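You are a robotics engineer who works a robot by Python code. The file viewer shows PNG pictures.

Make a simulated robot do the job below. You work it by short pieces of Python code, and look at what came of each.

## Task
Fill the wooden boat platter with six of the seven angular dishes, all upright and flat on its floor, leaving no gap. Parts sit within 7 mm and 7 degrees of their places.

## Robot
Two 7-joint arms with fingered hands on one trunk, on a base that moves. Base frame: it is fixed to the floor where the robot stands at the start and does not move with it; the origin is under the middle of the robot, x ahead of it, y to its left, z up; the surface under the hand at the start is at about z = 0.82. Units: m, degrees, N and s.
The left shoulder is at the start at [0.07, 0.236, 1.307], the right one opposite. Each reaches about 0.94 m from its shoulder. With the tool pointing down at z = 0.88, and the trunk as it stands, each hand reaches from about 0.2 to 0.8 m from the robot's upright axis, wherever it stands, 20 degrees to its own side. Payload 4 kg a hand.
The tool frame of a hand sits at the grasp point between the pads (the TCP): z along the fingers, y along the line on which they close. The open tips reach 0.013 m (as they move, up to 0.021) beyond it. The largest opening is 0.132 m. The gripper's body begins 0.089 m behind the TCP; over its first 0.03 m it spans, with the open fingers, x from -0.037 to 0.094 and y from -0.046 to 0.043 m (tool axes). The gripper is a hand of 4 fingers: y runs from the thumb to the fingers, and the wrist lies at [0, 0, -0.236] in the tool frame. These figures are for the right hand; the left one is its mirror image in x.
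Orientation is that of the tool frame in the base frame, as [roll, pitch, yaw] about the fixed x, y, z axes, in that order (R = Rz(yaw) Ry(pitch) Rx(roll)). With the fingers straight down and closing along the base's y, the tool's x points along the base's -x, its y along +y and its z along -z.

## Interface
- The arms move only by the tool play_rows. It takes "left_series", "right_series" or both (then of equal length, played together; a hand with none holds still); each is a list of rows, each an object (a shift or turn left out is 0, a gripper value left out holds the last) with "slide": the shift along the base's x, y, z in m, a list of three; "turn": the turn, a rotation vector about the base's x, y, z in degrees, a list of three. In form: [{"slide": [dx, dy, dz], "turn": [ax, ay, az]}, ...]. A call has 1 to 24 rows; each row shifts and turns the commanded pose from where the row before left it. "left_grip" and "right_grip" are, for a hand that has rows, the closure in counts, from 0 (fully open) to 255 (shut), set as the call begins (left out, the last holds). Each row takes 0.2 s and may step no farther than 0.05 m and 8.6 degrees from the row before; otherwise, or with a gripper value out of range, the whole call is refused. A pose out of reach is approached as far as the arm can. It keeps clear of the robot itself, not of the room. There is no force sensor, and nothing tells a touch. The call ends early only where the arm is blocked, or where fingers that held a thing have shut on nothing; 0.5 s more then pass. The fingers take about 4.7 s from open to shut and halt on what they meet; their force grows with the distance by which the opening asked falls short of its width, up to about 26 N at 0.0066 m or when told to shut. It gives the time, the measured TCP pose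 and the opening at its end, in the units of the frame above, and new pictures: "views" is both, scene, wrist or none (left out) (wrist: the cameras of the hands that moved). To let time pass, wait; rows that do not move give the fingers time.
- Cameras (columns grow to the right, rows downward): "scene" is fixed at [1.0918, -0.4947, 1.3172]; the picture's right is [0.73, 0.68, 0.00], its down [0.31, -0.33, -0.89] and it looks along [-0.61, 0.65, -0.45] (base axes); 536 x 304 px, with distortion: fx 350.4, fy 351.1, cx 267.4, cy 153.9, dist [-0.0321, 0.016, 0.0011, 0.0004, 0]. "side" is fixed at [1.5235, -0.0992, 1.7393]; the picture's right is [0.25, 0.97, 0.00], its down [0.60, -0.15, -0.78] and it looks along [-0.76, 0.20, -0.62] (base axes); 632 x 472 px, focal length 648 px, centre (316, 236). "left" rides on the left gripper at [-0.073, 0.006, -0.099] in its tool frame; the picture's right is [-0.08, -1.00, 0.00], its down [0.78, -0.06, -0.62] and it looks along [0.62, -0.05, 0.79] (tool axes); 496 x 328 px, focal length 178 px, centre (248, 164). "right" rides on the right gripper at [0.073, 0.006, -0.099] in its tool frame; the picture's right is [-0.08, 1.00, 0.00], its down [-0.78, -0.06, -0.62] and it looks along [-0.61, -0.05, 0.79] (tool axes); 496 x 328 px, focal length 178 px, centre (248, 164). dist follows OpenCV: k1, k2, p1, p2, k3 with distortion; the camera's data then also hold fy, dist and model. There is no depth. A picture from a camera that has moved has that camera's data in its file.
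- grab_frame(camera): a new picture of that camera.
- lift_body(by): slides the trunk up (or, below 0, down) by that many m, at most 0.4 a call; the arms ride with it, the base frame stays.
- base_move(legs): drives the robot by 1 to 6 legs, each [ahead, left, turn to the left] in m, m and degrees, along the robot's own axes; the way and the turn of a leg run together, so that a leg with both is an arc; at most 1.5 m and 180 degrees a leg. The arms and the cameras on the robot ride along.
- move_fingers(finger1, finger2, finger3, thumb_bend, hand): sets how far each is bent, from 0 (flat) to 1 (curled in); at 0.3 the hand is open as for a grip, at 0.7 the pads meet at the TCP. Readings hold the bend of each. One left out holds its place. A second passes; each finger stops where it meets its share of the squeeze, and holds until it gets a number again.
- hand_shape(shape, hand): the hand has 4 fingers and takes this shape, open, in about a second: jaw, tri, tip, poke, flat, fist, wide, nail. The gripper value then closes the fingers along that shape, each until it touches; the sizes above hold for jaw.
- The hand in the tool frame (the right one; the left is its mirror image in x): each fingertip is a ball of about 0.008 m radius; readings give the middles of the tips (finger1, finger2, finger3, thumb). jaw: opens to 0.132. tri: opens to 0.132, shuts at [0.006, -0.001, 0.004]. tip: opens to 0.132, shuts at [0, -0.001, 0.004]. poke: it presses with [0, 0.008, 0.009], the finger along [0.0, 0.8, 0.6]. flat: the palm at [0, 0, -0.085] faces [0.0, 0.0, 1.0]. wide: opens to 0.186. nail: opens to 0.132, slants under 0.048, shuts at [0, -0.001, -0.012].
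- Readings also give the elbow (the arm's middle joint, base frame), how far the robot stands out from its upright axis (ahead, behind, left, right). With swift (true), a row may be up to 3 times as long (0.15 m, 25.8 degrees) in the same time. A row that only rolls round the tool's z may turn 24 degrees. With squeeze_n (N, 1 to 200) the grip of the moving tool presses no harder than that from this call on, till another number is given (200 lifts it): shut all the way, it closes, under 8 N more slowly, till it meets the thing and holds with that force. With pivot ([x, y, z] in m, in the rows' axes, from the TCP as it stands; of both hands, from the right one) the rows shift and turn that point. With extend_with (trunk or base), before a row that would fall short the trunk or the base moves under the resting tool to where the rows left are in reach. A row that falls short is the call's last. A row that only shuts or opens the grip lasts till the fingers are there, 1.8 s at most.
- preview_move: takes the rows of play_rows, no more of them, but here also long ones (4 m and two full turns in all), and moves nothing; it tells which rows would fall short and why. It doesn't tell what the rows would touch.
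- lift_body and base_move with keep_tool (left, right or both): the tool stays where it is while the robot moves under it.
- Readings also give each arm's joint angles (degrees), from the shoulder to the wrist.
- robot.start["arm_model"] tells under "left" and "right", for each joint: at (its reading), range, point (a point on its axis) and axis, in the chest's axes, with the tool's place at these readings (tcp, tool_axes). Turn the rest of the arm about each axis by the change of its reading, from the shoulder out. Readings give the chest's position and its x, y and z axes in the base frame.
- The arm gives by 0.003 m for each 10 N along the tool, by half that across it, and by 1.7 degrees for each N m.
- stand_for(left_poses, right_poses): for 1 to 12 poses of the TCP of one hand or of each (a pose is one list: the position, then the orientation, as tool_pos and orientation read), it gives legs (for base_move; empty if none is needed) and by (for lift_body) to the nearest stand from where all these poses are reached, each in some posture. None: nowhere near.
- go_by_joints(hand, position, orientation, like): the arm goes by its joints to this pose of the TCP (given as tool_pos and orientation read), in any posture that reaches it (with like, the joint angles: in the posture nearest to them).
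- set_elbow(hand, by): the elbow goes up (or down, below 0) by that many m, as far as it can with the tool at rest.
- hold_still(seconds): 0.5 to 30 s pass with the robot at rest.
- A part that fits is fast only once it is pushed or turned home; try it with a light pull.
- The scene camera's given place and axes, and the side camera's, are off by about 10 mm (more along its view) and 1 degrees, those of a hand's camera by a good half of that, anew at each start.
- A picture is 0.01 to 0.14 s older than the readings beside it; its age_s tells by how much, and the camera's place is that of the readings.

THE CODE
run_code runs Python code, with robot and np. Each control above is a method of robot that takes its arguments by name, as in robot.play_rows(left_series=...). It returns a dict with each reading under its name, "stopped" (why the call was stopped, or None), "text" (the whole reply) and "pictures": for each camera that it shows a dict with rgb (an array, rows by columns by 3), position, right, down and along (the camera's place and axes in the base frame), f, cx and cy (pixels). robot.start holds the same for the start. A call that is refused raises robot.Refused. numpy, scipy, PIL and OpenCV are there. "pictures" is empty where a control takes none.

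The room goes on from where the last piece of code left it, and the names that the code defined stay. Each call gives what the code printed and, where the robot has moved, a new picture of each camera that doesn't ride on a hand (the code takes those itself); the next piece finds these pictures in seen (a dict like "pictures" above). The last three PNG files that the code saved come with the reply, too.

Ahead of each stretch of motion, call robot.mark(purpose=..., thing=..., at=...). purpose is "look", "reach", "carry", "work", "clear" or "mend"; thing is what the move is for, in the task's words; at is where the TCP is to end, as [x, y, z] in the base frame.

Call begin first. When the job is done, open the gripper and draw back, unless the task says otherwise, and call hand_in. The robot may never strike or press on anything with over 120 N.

Request:
begin()

```text
The code runs in /workdir/runs/start0.
time_s: 0.0
left_tool_pos: [0.4339, 0.3549, 1.1355]
left_orientation: [180.0, 0.0, 179.9]
left_finger_gap: 0.132
left_shape: jaw
left_bend: [0.3, 0.3, 0.3, 0.3]
left_fingertips: [[-0.023, 0.0744, 0.0056], [0.0007, 0.0733, 0.0053], [0.0227, 0.0736, 0.0049], [0.0, -0.076, 0.0036]]
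left_joint angles: [-19.6, 131.4, 23.4, 121.7, -65.8, 31.0, -125.7]
left_elbow: [0.1749, 0.491, 1.5226]
right_tool_pos: [0.4073, -0.048, 1.1057]
right_orientation: [-180.0, -0.1, -179.9]
right_finger_gap: 0.1321
right_shape: jaw
right_bend: [0.3, 0.3, 0.3, 0.3]
right_fingertips: [[0.0225, 0.0736, 0.0049], [-0.0005, 0.0743, 0.0055], [-0.0226, 0.074, 0.0051], [-0.0003, -0.0753, 0.0041]]
right_joint angles: [113.2, 21.6, -94.1, 120.0, -82.9, 20.8, 98.9]
right_elbow: [0.3761, -0.3349, 1.4356]
trunk travel left (down, up): [-0.787, 0.153]
robot x, y, heading: [-0.0036, -0.0004, -0.1]
stands out: [0.534, 0.288, 0.574, 0.393]
chest position: [0.0043, 0.0009, 1.3073]
chest axes: [[1.0, 0.0, -0.0031], [0.0, 1.0, -0.0011], [0.0031, 0.0011, 1.0]]
at 0 s; pictures: scene, side
```

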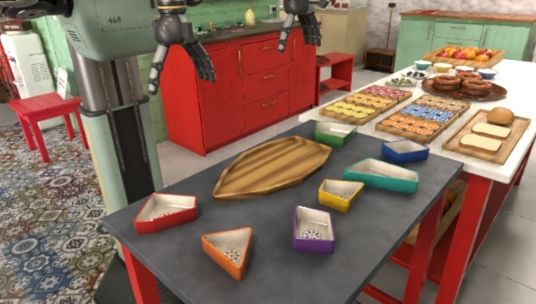

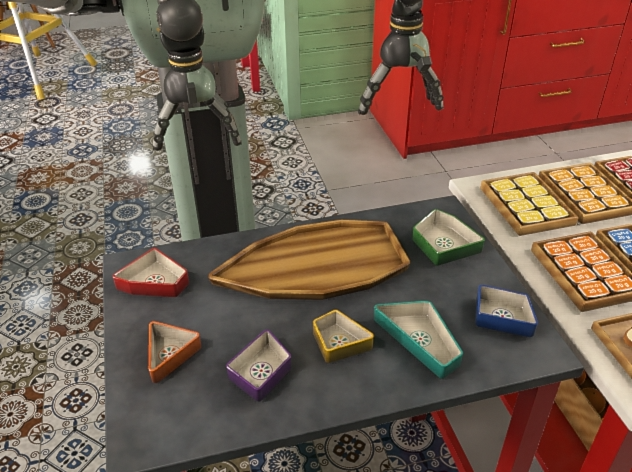

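```python
from PIL import Image
import cv2, json
print(robot.start.keys())
print(robot.start['arm_model'])
P={}
for c in ['scene','side','left','right']:
    r=robot.grab_frame(camera=c)
    p=r['pictures'][c]
    P[c]=p
    print(c,{k:v for k,v in p.items() if k!='rgb'},p['rgb'].shape)
    Image.fromarray(p['rgb']).save(f'{c}0.png')
def up(im,s): return cv2.resize(im,None,fx=s,fy=s,interpolation=cv2.INTER_CUBIC)
Image.fromarray(up(P['side']['rgb'][190:420,90:560],3)).save('a.png')
Image.fromarray(up(P['left']['rgb'],3)).save('b.png')
Image.fromarray(up(P['right']['rgb'],3)).save('c.png')
```

```text
dict_keys(['stopped', 'text', 'time_s', 'left_tool_pos', 'left_orientation', 'left_finger_gap', 'left_shape', 'left_bend', 'left_fingertips', 'left_joint angles', 'left_elbow', 'right_tool_pos', 'right_orientation', 'right_finger_gap', 'right_shape', 'right_bend', 'right_fingertips', 'right_joint angles', 'right_elbow', 'trunk travel left (down, up)', 'robot x, y, heading', 'stands out', 'chest position', 'chest axes', 'pictures', 'arm_model'])
{'left': {'at': [-19.61, 131.41, 23.44, 121.68, -65.8, 30.97, -125.66], 'range': [[-66.0, 170.0], [-23.0, 147.0], [-147.0, 147.0], [2.0, 144.0], [-84.0, 84.0], [-115.0, 115.0], [-172.0, 172.0]], 'point': [[0.066, 0.1609, 0.0007], [0.066, 0.2341, 0.0007], [0.0889, 0.3122, 0.0658], [0.1727, 0.4861, 0.2169], [0.3921, 0.3288, 0.1356], [0.4252, 0.3525, 0.0685], [0.4255, 0.3525, 0.0135]], 'axis': [[0.0, -1.0, -0.0011], [0.943, 0.0004, -0.3327], [-0.2201, -0.7493, -0.6246], [0.1462, 0.6077, -0.7806], [-0.6938, -0.4995, -0.5188], [-0.5832, 0.8123, -0.0021], [-0.0053, -0.0011, 1.0]], 'slides': [False, False, False, False, False, False, False], 'tcp': [0.4265, 0.3527, -0.1679], 'tool_axes': [[-1.0, -0.0003, -0.0053], [-0.0003, 1.0, 0.0011], [0.0053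, 0.0011, -1.0]]}, 'right': {'at': [113.24, 21.64, -94.15, 120.0, -82.9, 20.82, 98.92], 'range': [[-66.0, 170.0], [-23.0, 147.0], [-147.0, 147.0], [2.0, 144.0], [-84.0, 84.0], [-115.0, 115.0], [-172.0, 172.0]], 'point': [[0.066, -0.1637, 0.0003], [0.066, -0.2369, 0.0002], [0.1549, -0.2754, 0.0387], [0.3738, -0.336, 0.1309], [0.3721, -0.0549, 0.1101], [0.4, -0.0505, 0.0369], [0.4002, -0.0504, -0.0181]], 'axis': [[0.0, -1.0, -0.0011], [0.3973, 0.001, -0.9177], [0.853, -0.3692, 0.3689], [-0.3718, 0.0663, 0.9259], [0.9218, 0.1439, 0.3599], [-0.1545, 0.988, 0.0007], [0.0045, 0.0014, -1.0]], 'slides': [False, False, False, False, False, False, False], 'tcp': [0.401, -0.0501, -0.1995], 'tool_axes': [[-1.0, 0.0006, -0.0045], [0.0006, 1.0, 0.0014], [0.0045, 0.0014, -1.0]]}}
scene {'position': array([ 1.0918, -0.4947,  1.3172]), 'right': array([0.733 , 0.6802, 0.    ]), 'down': array([ 0.309 , -0.333 , -0.8909]), 'along': array([-0.606 ,  0.653 , -0.4542]), 'f': 350.4, 'cx': 267.4, 'cy': 153.9, 'fy': 351.1, 'dist': array([-0.0321,  0.016 ,  0.0011,  0.0004,  0.    ]), 'model': 'radial', 'age_s': 0.063} (304, 536, 3)
side {'position': array([ 1.5235, -0.0992,  1.7393]), 'right': array([0.2496, 0.9683, 0.    ]), 'down': array([ 0.6015, -0.155 , -0.7837]), 'along': array([-0.7589,  0.1956, -0.6211]), 'f': 648.4, 'cx': 316.0, 'cy': 236.0, 'age_s': 0.113} (472, 632, 3)
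left {'position': array([0.5073, 0.3609, 1.2343]), 'right': array([ 0.0767, -0.9971,  0.0023]), 'down': array([-0.7842, -0.0589,  0.6177]), 'along': array([-0.6158, -0.0491, -0.7865]), 'f': 178.3, 'cx': 248.0, 'cy': 164.0, 'age_s': 0.019} (328, 496, 3)
right {'position': array([ 0.3347, -0.0408,  1.2021]), 'right': array([7.870e-02, 9.969e-01, 2.000e-04]), 'down': array([ 0.7868, -0.0622,  0.614 ]), 'along': array([ 0.6122, -0.0482, -0.7893]), 'f': 178.3, 'cx': 248.0, 'cy': 164.0, 'age_s': 0.026} (328, 496, 3)
at 0 s; pictures: a.png, b.png, c.png
```

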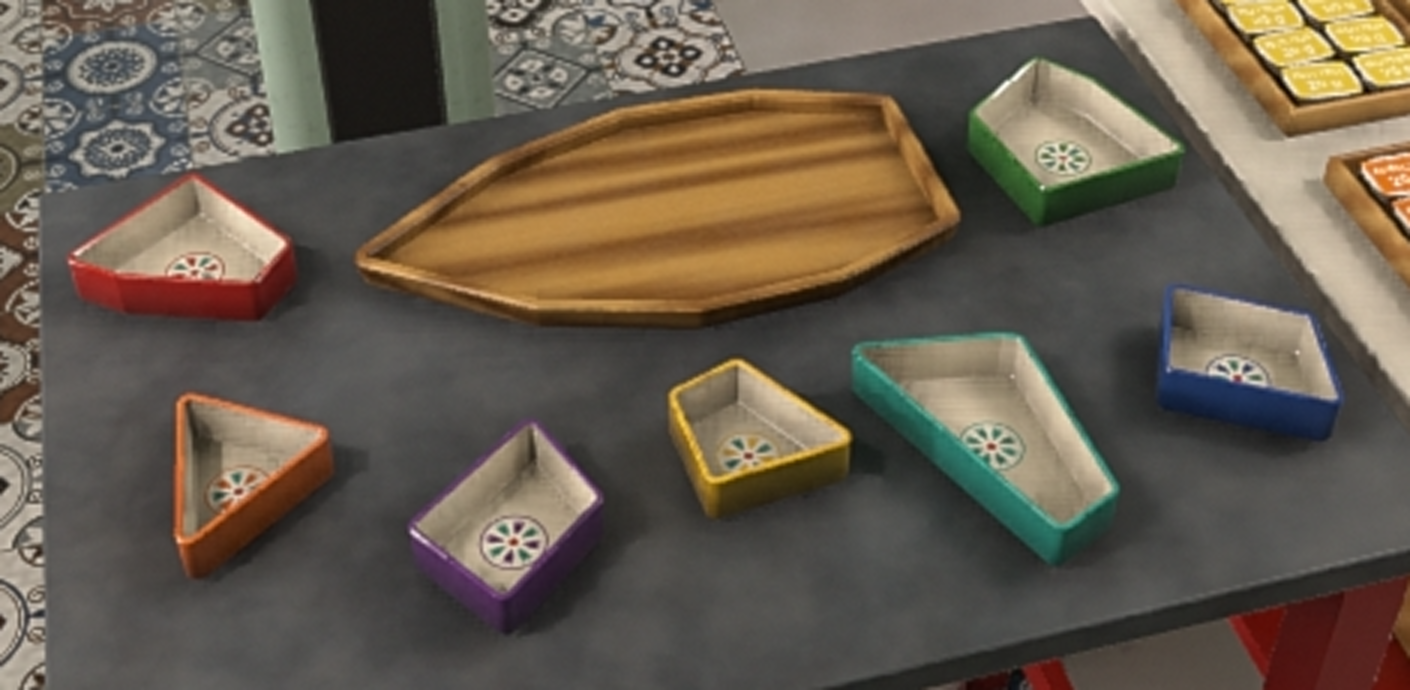

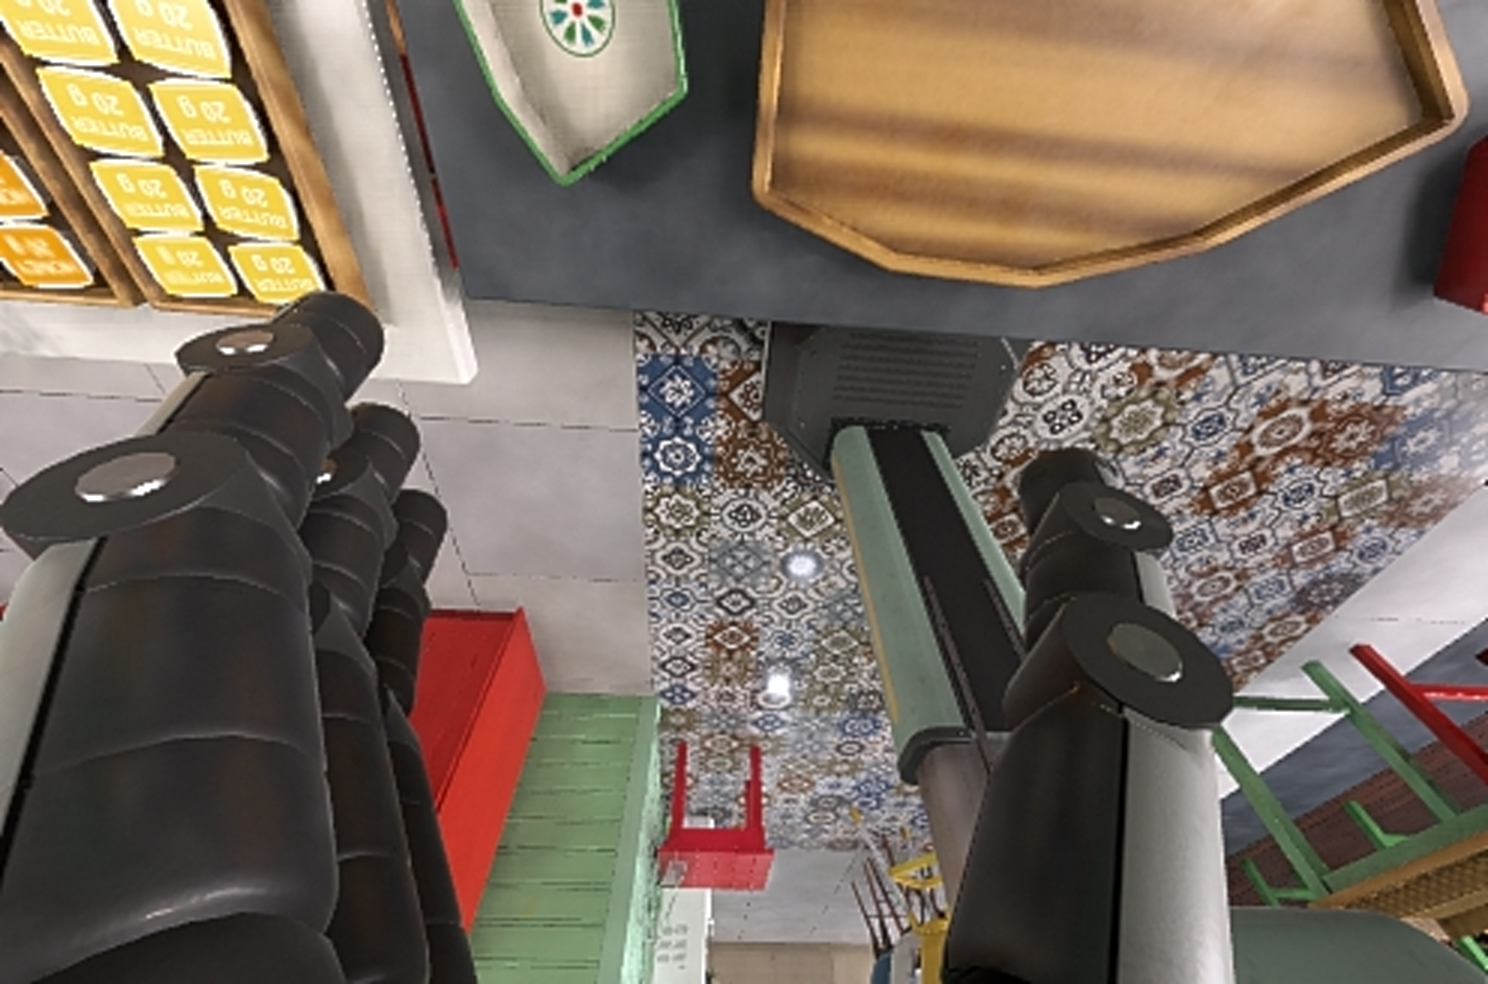

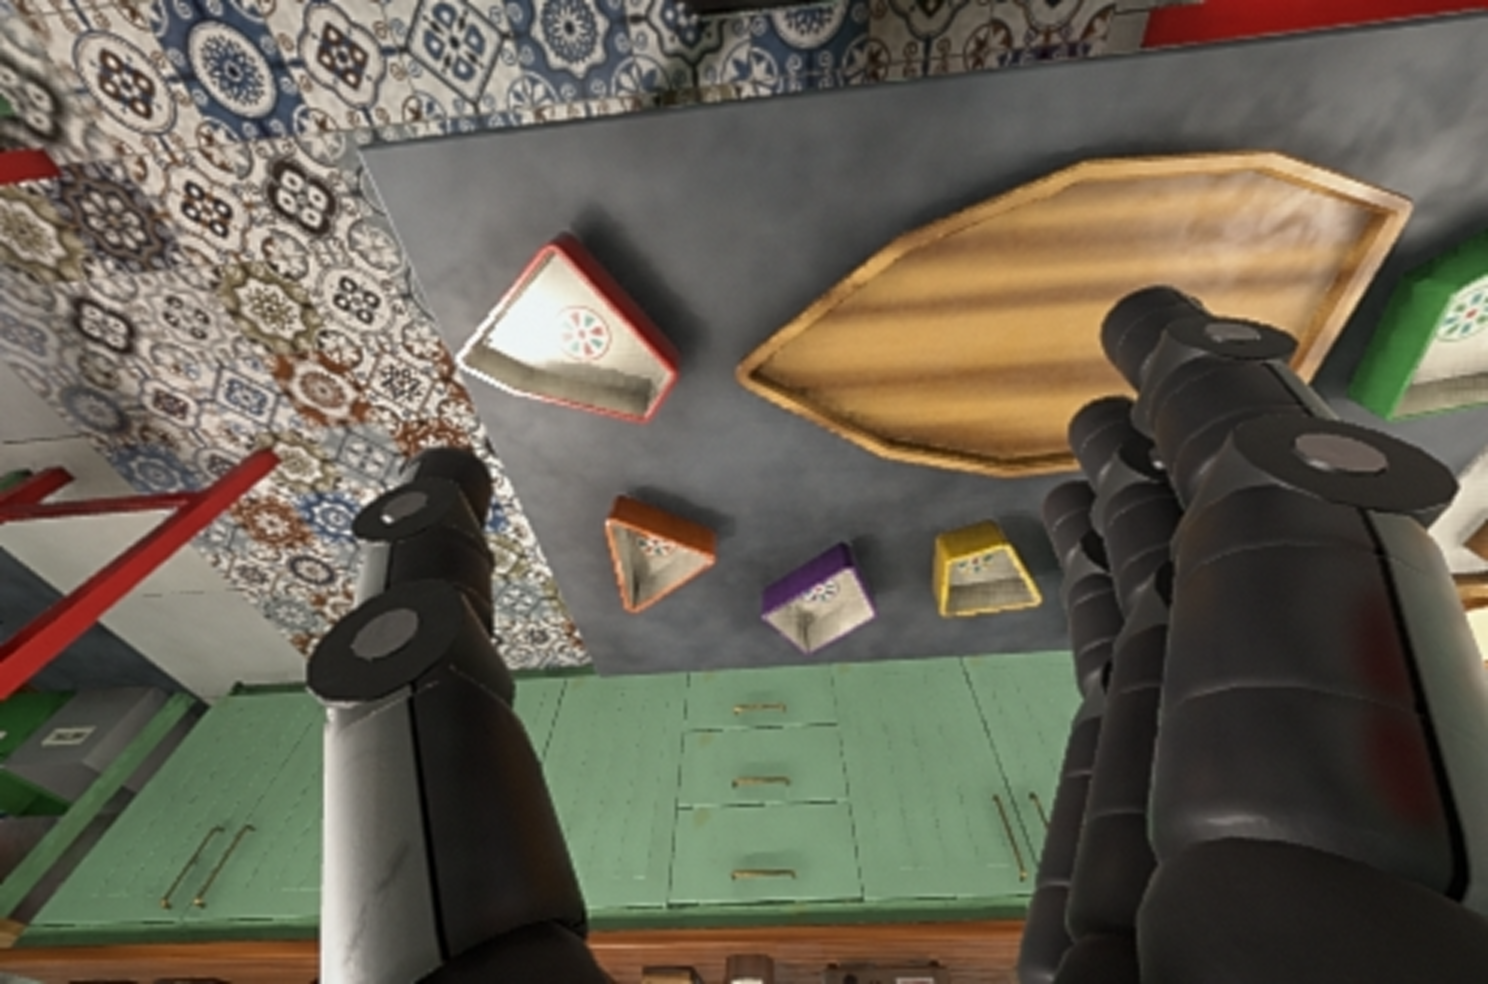

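```python
def grab(c,n=8):
    ims=[]
    for i in range(n):
        p=robot.grab_frame(camera=c)['pictures'][c]
        ims.append(p['rgb'].astype(np.float32))
    p=dict(p); p['rgb']=np.clip(np.mean(ims,0)+.5,0,255).astype(np.uint8); p['sd']=float(np.std(ims,0).mean())
    return p
P0={c:grab(c) for c in ['scene','side','left','right']}
for c in P0: print(c,P0[c]['sd'],P0[c]['position'],P0[c]['along'])
def crop(im,x0,y0,x1,y1,s,grid=10,pts=None):
    c=cv2.resize(im[y0:y1,x0:x1],None,fx=s,fy=s,interpolation=cv2.INTER_CUBIC).copy()
    if grid:
        for x in range((x0//grid+1)*grid,x1,grid):
            X=int((x-x0+.5)*s); cv2.line(c,(X,0),(X,8),(255,255,0),1); cv2.putText(c,str(x),(X-12,20),0,0.4,(255,255,0),1)
            for y in range((y0//grid+1)*grid,y1,grid):
                Y=int((y-y0+.5)*s); cv2.circle(c,(X,Y),1,(0,255,255),-1)
        for y in range((y0//grid+1)*grid,y1,grid):
            Y=int((y-y0+.5)*s); cv2.line(c,(0,Y),(8,Y),(255,255,0),1); cv2.putText(c,str(y),(10,Y+4),0,0.4,(255,255,0),1)
    return c
def save(im,n): Image.fromarray(im).save(n)
save(crop(P0['side']['rgb'],100,235,300,410,7),'a.png')
save(crop(P0['side']['rgb'],300,195,545,390,6),'b.png')
save(crop(P0['side']['rgb'],200,205,420,310,7),'c.png')
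print(robot.grab_frame(camera='side')['text'])
```

```text
scene 0.7072103023529053 [ 1.0918 -0.4947  1.3172] [-0.606   0.653  -0.4542]
side 0.6899632215499878 [ 1.5235 -0.0992  1.7393] [-0.7589  0.1956 -0.6211]
left 3.0925424098968506 [0.5073 0.3609 1.2343] [-0.6158 -0.0491 -0.7865]
right 5.0177130699157715 [ 0.3347 -0.0408  1.2021] [ 0.6122 -0.0482 -0.7893]
taken
at 0 s; pictures: a.png, b.png, c.png
```

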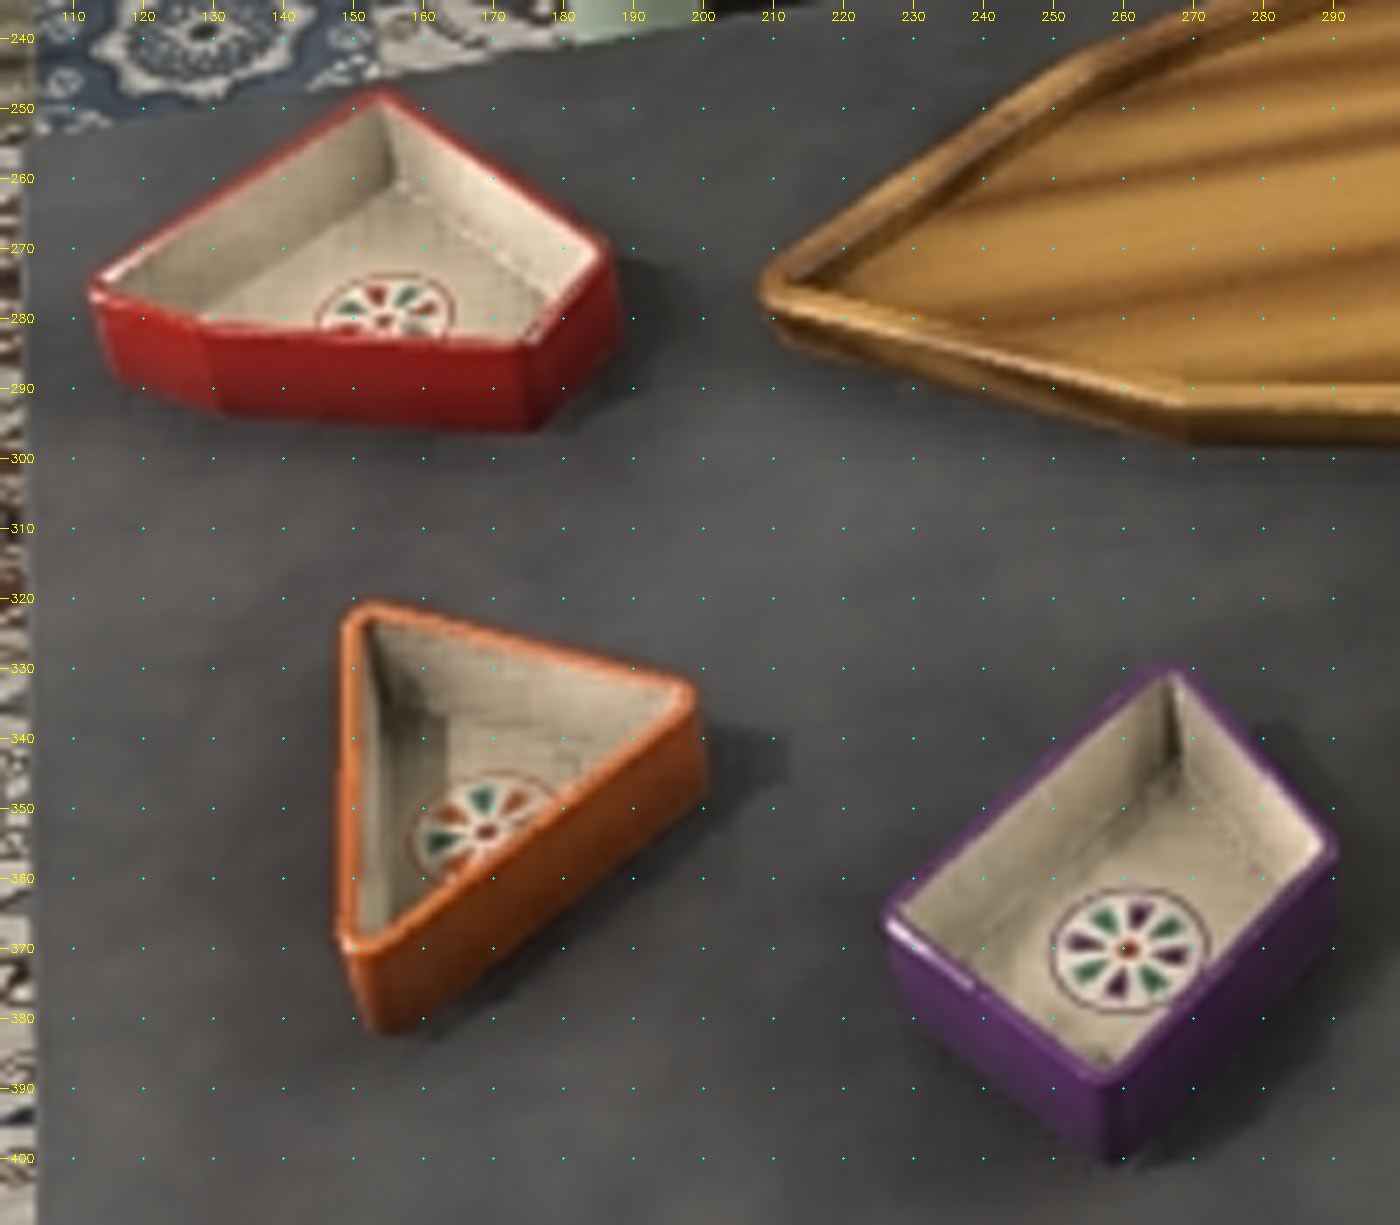

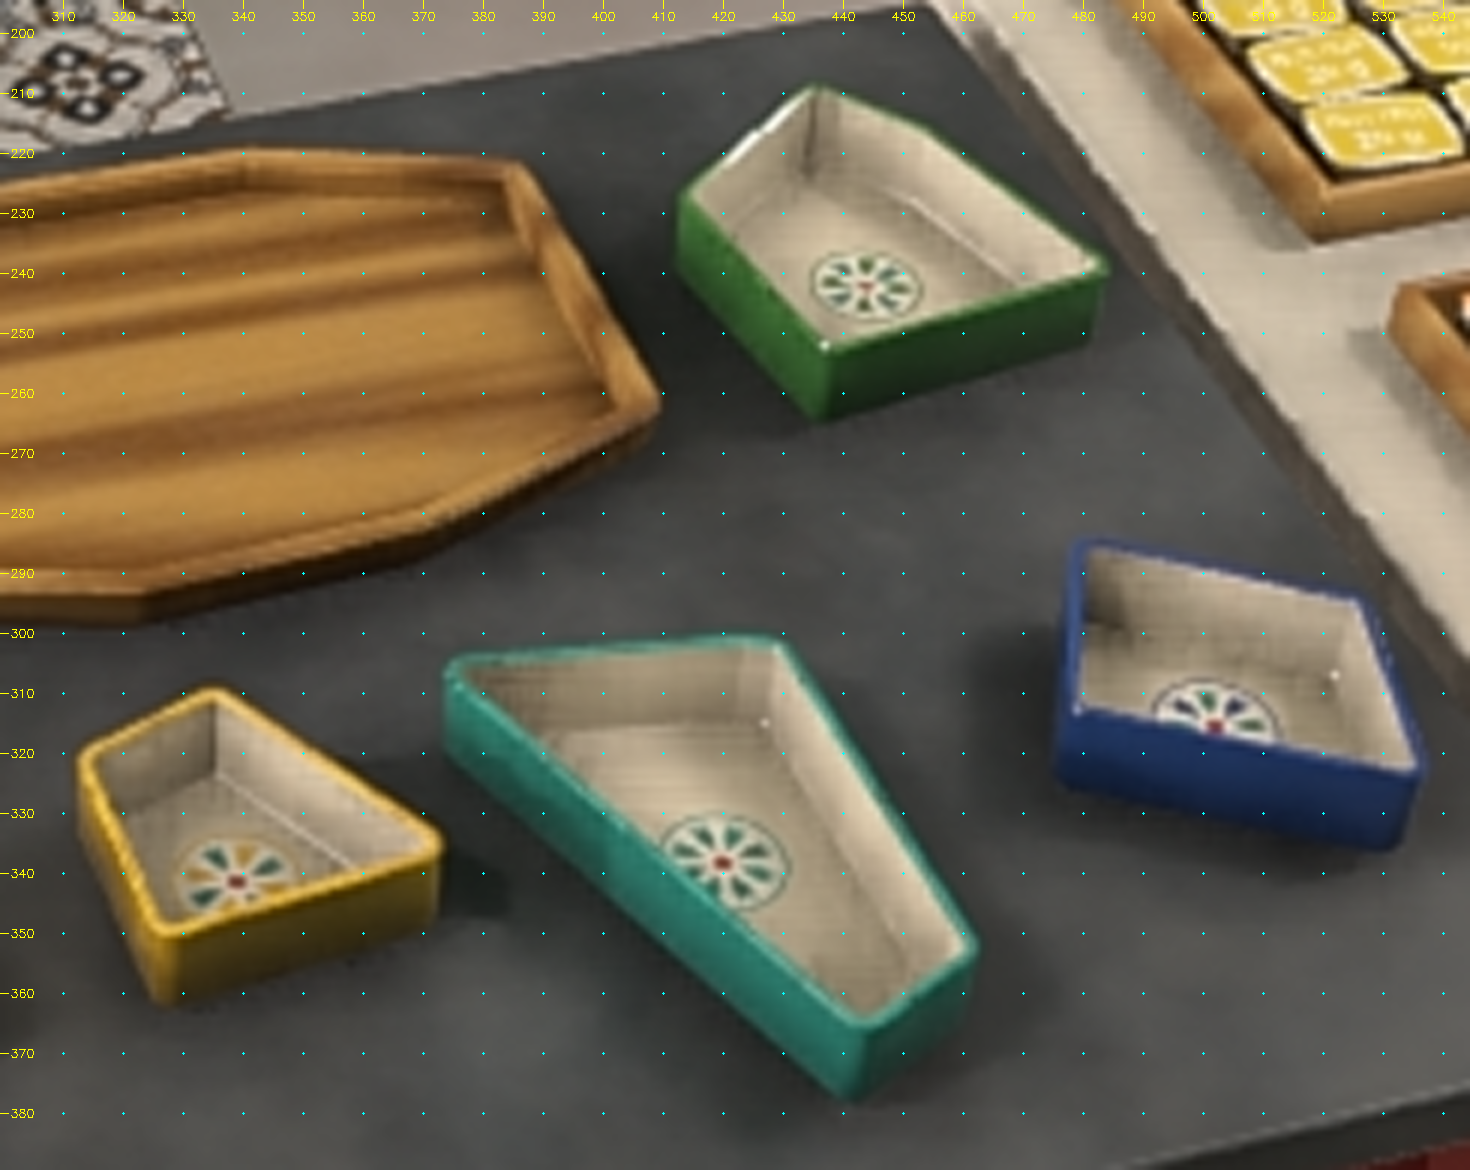

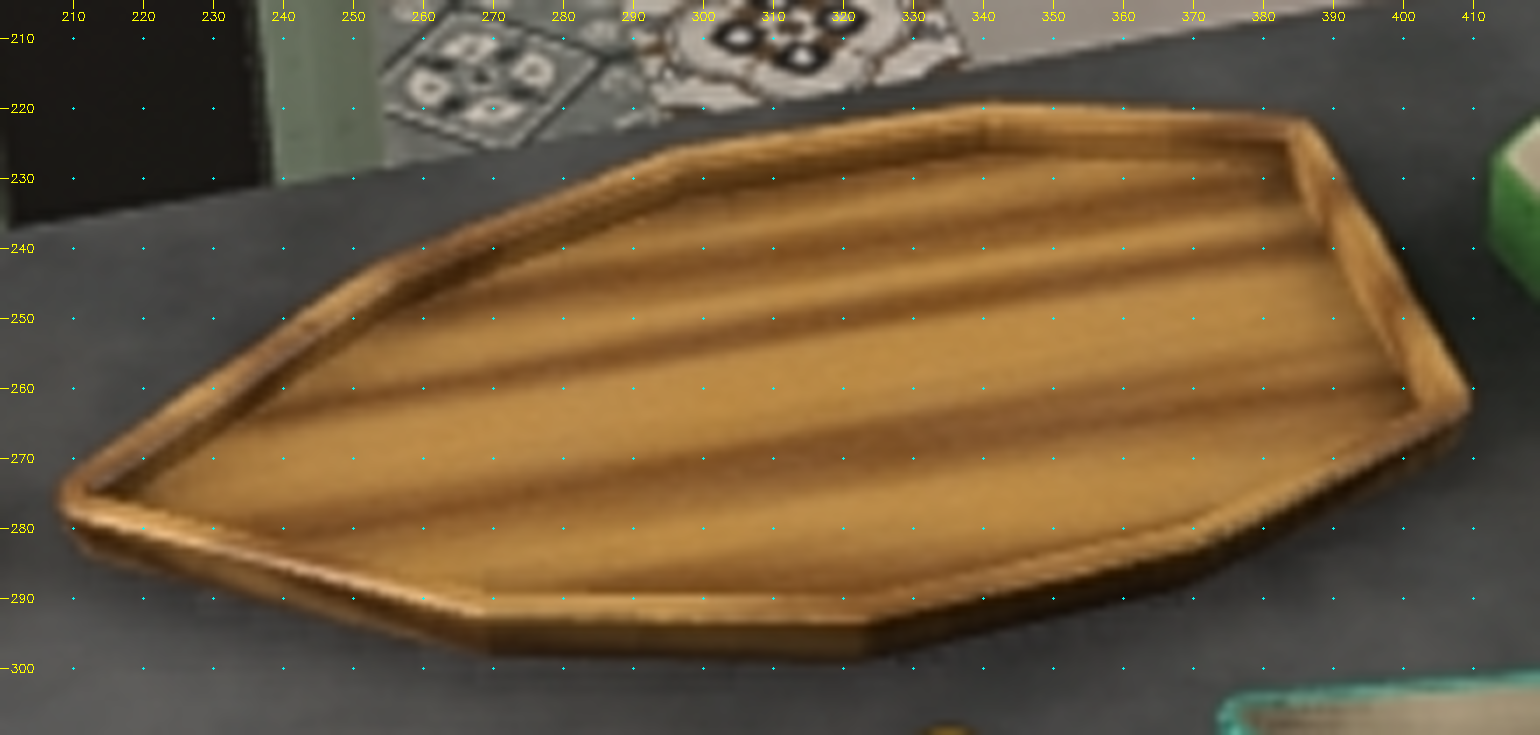

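```python
save(crop(P0['scene']['rgb'],120,125,350,290,7),'a.png')
save(crop(P0['scene']['rgb'],280,110,470,260,8),'b.png')
save(crop(P0['right']['rgb'],140,65,355,225,7),'c.png')
```

```text
at 0 s; pictures: a.png, b.png, c.png
```

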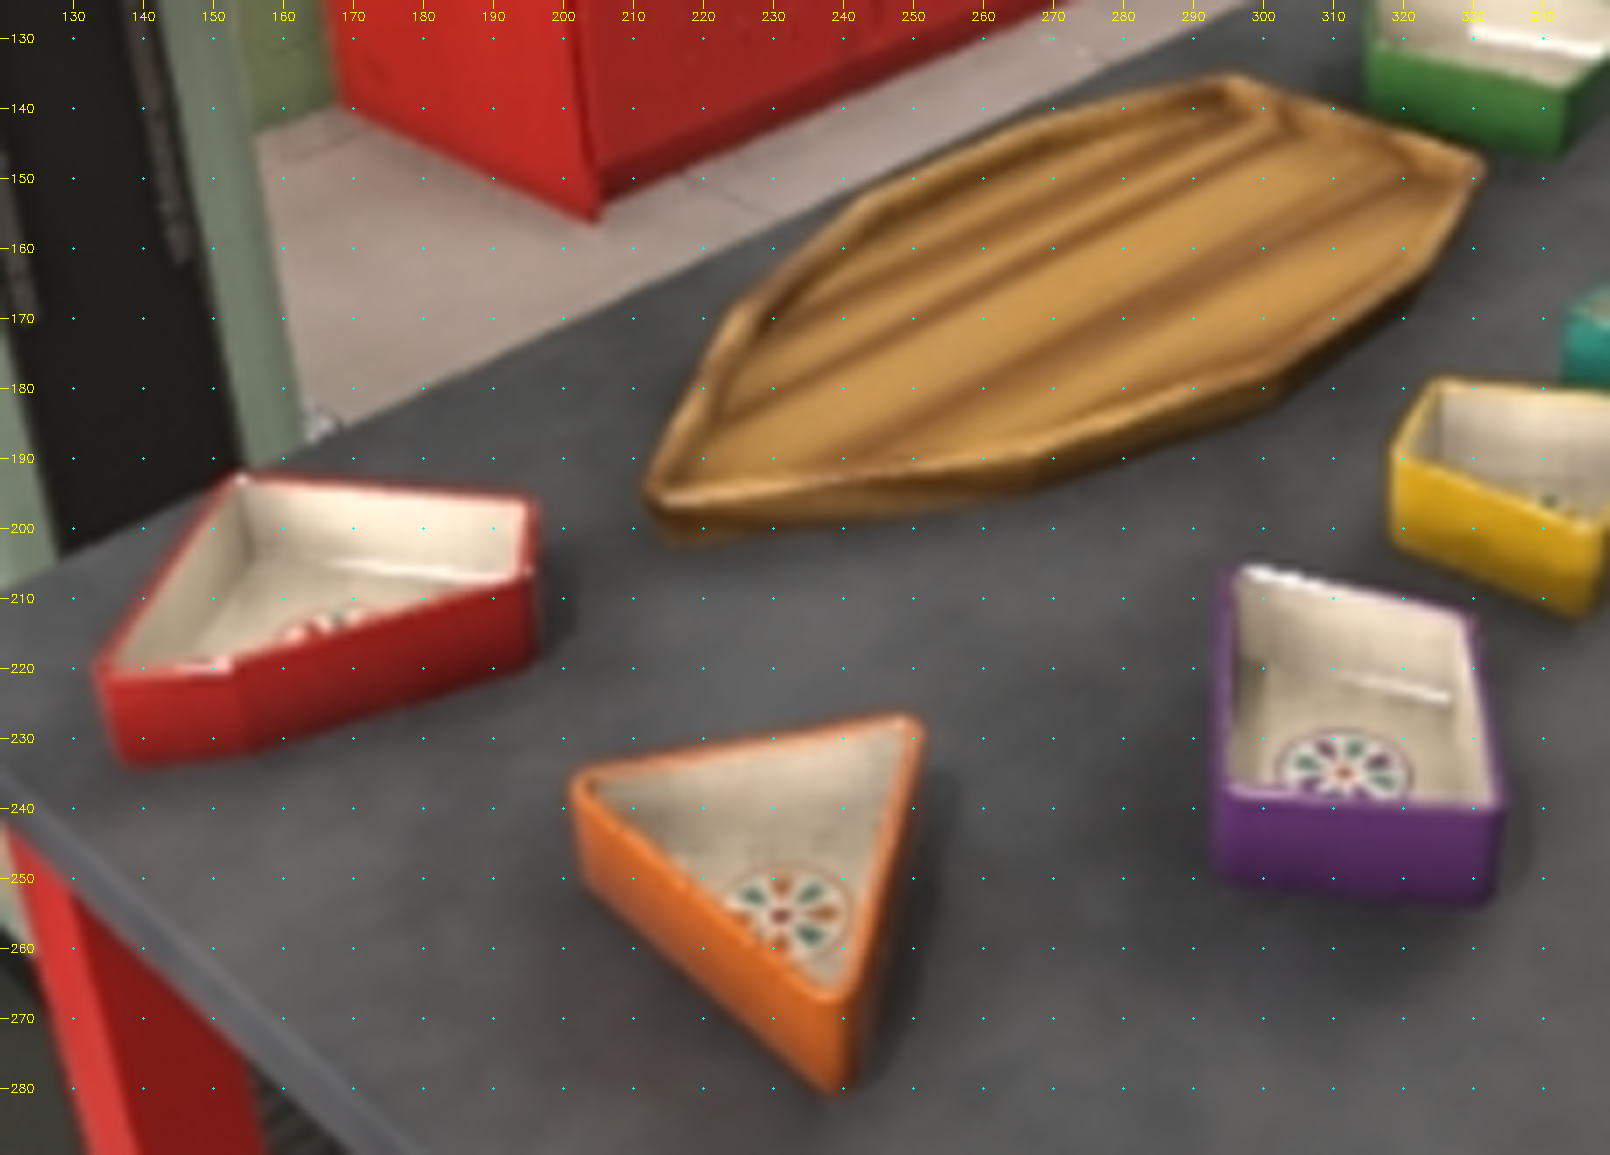

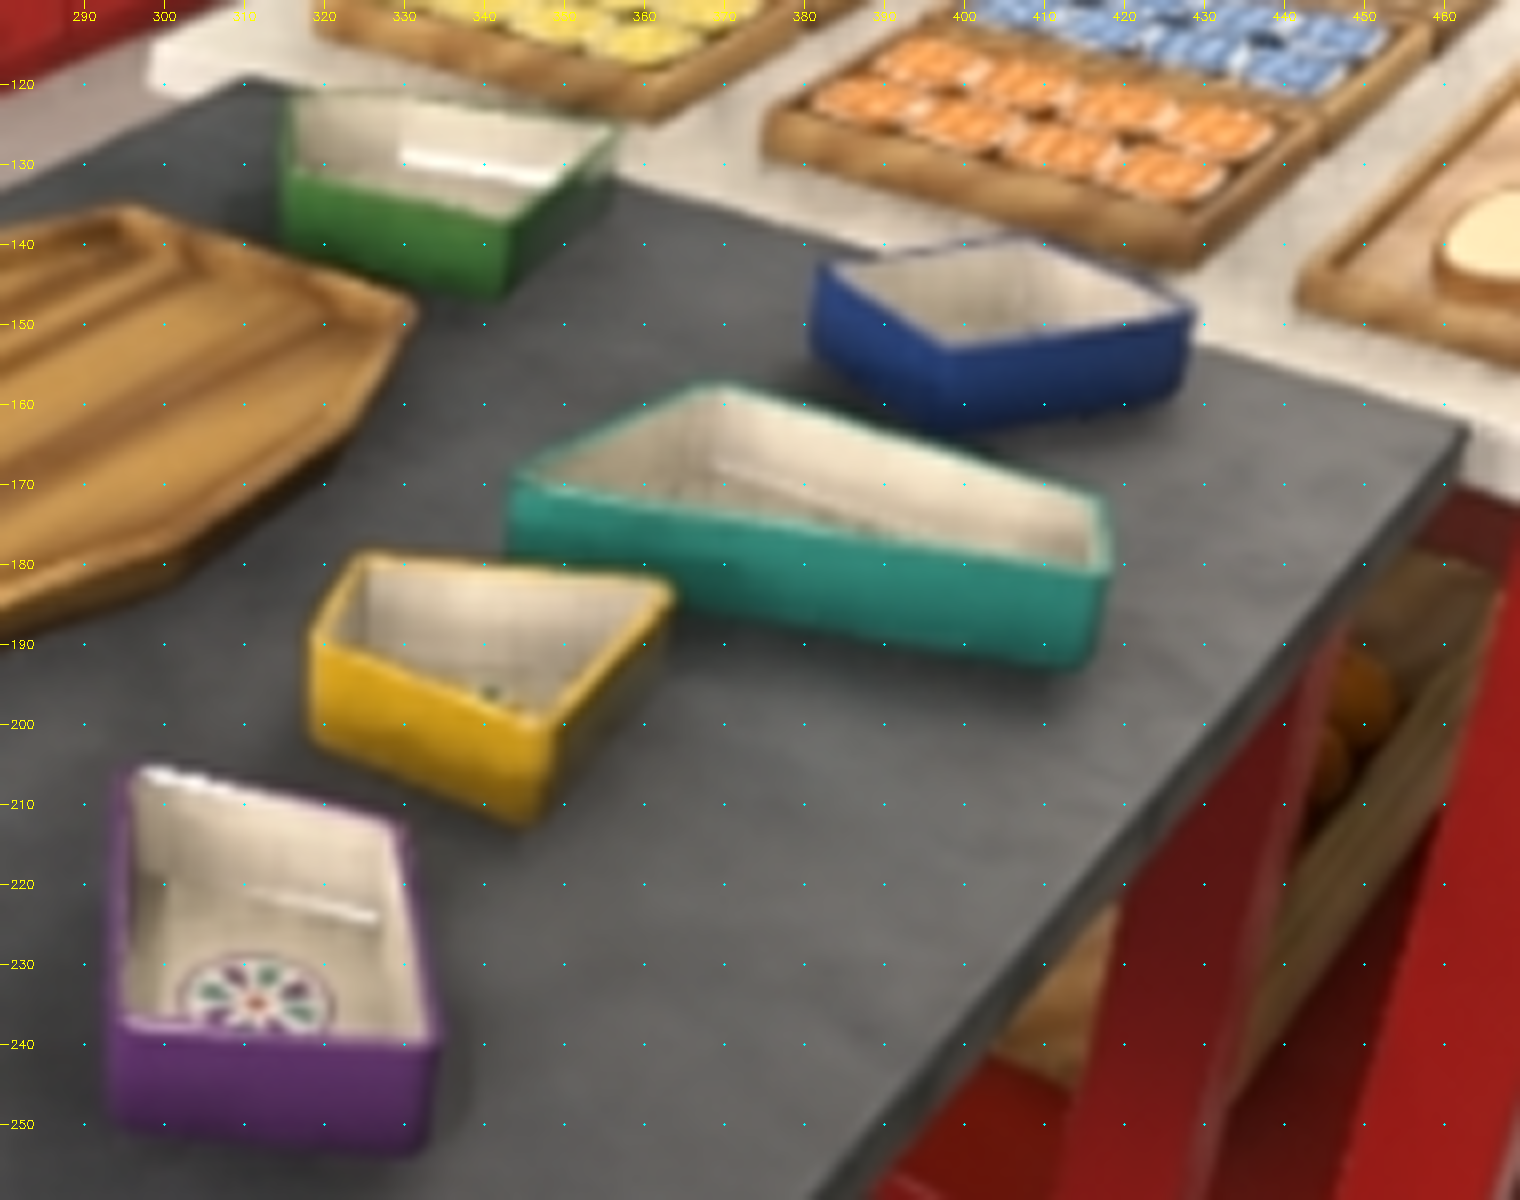

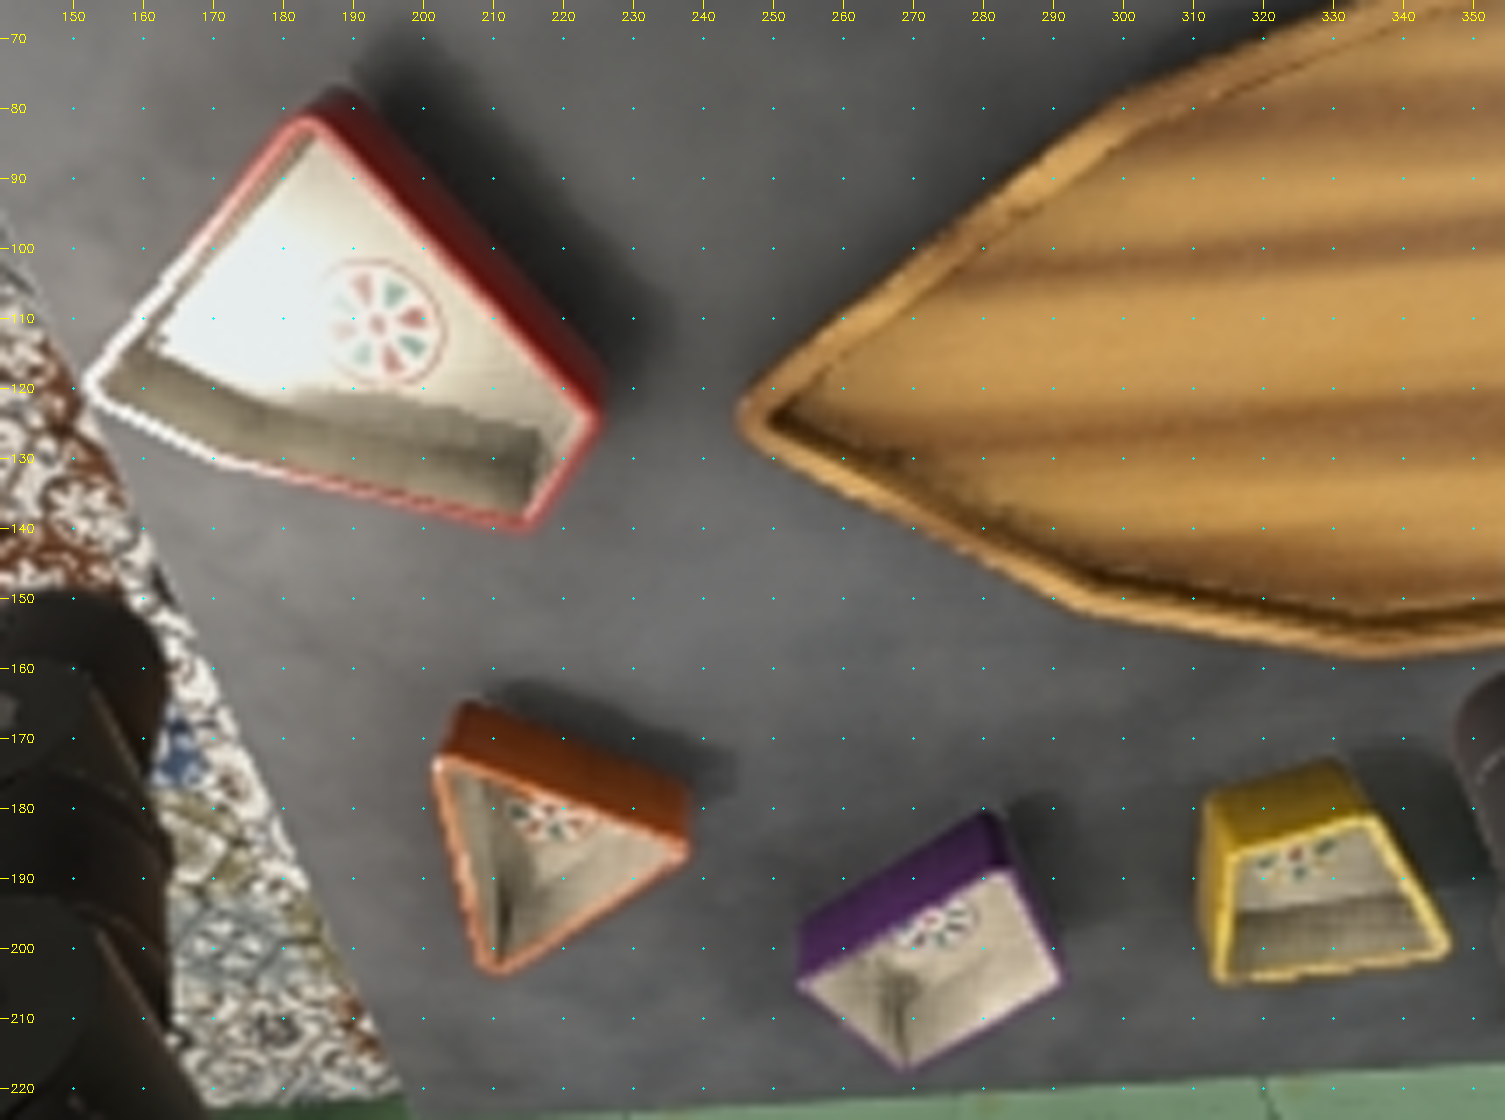

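```python
save(crop(P0['right']['rgb'],236,30,496,170,6),'a.png')
save(crop(P0['left']['rgb'],140,0,340,120,7),'b.png')
save(crop(P0['left']['rgb'],296,0,496,130,7),'c.png')
```

```text
at 0 s; pictures: a.png, b.png, c.png
```

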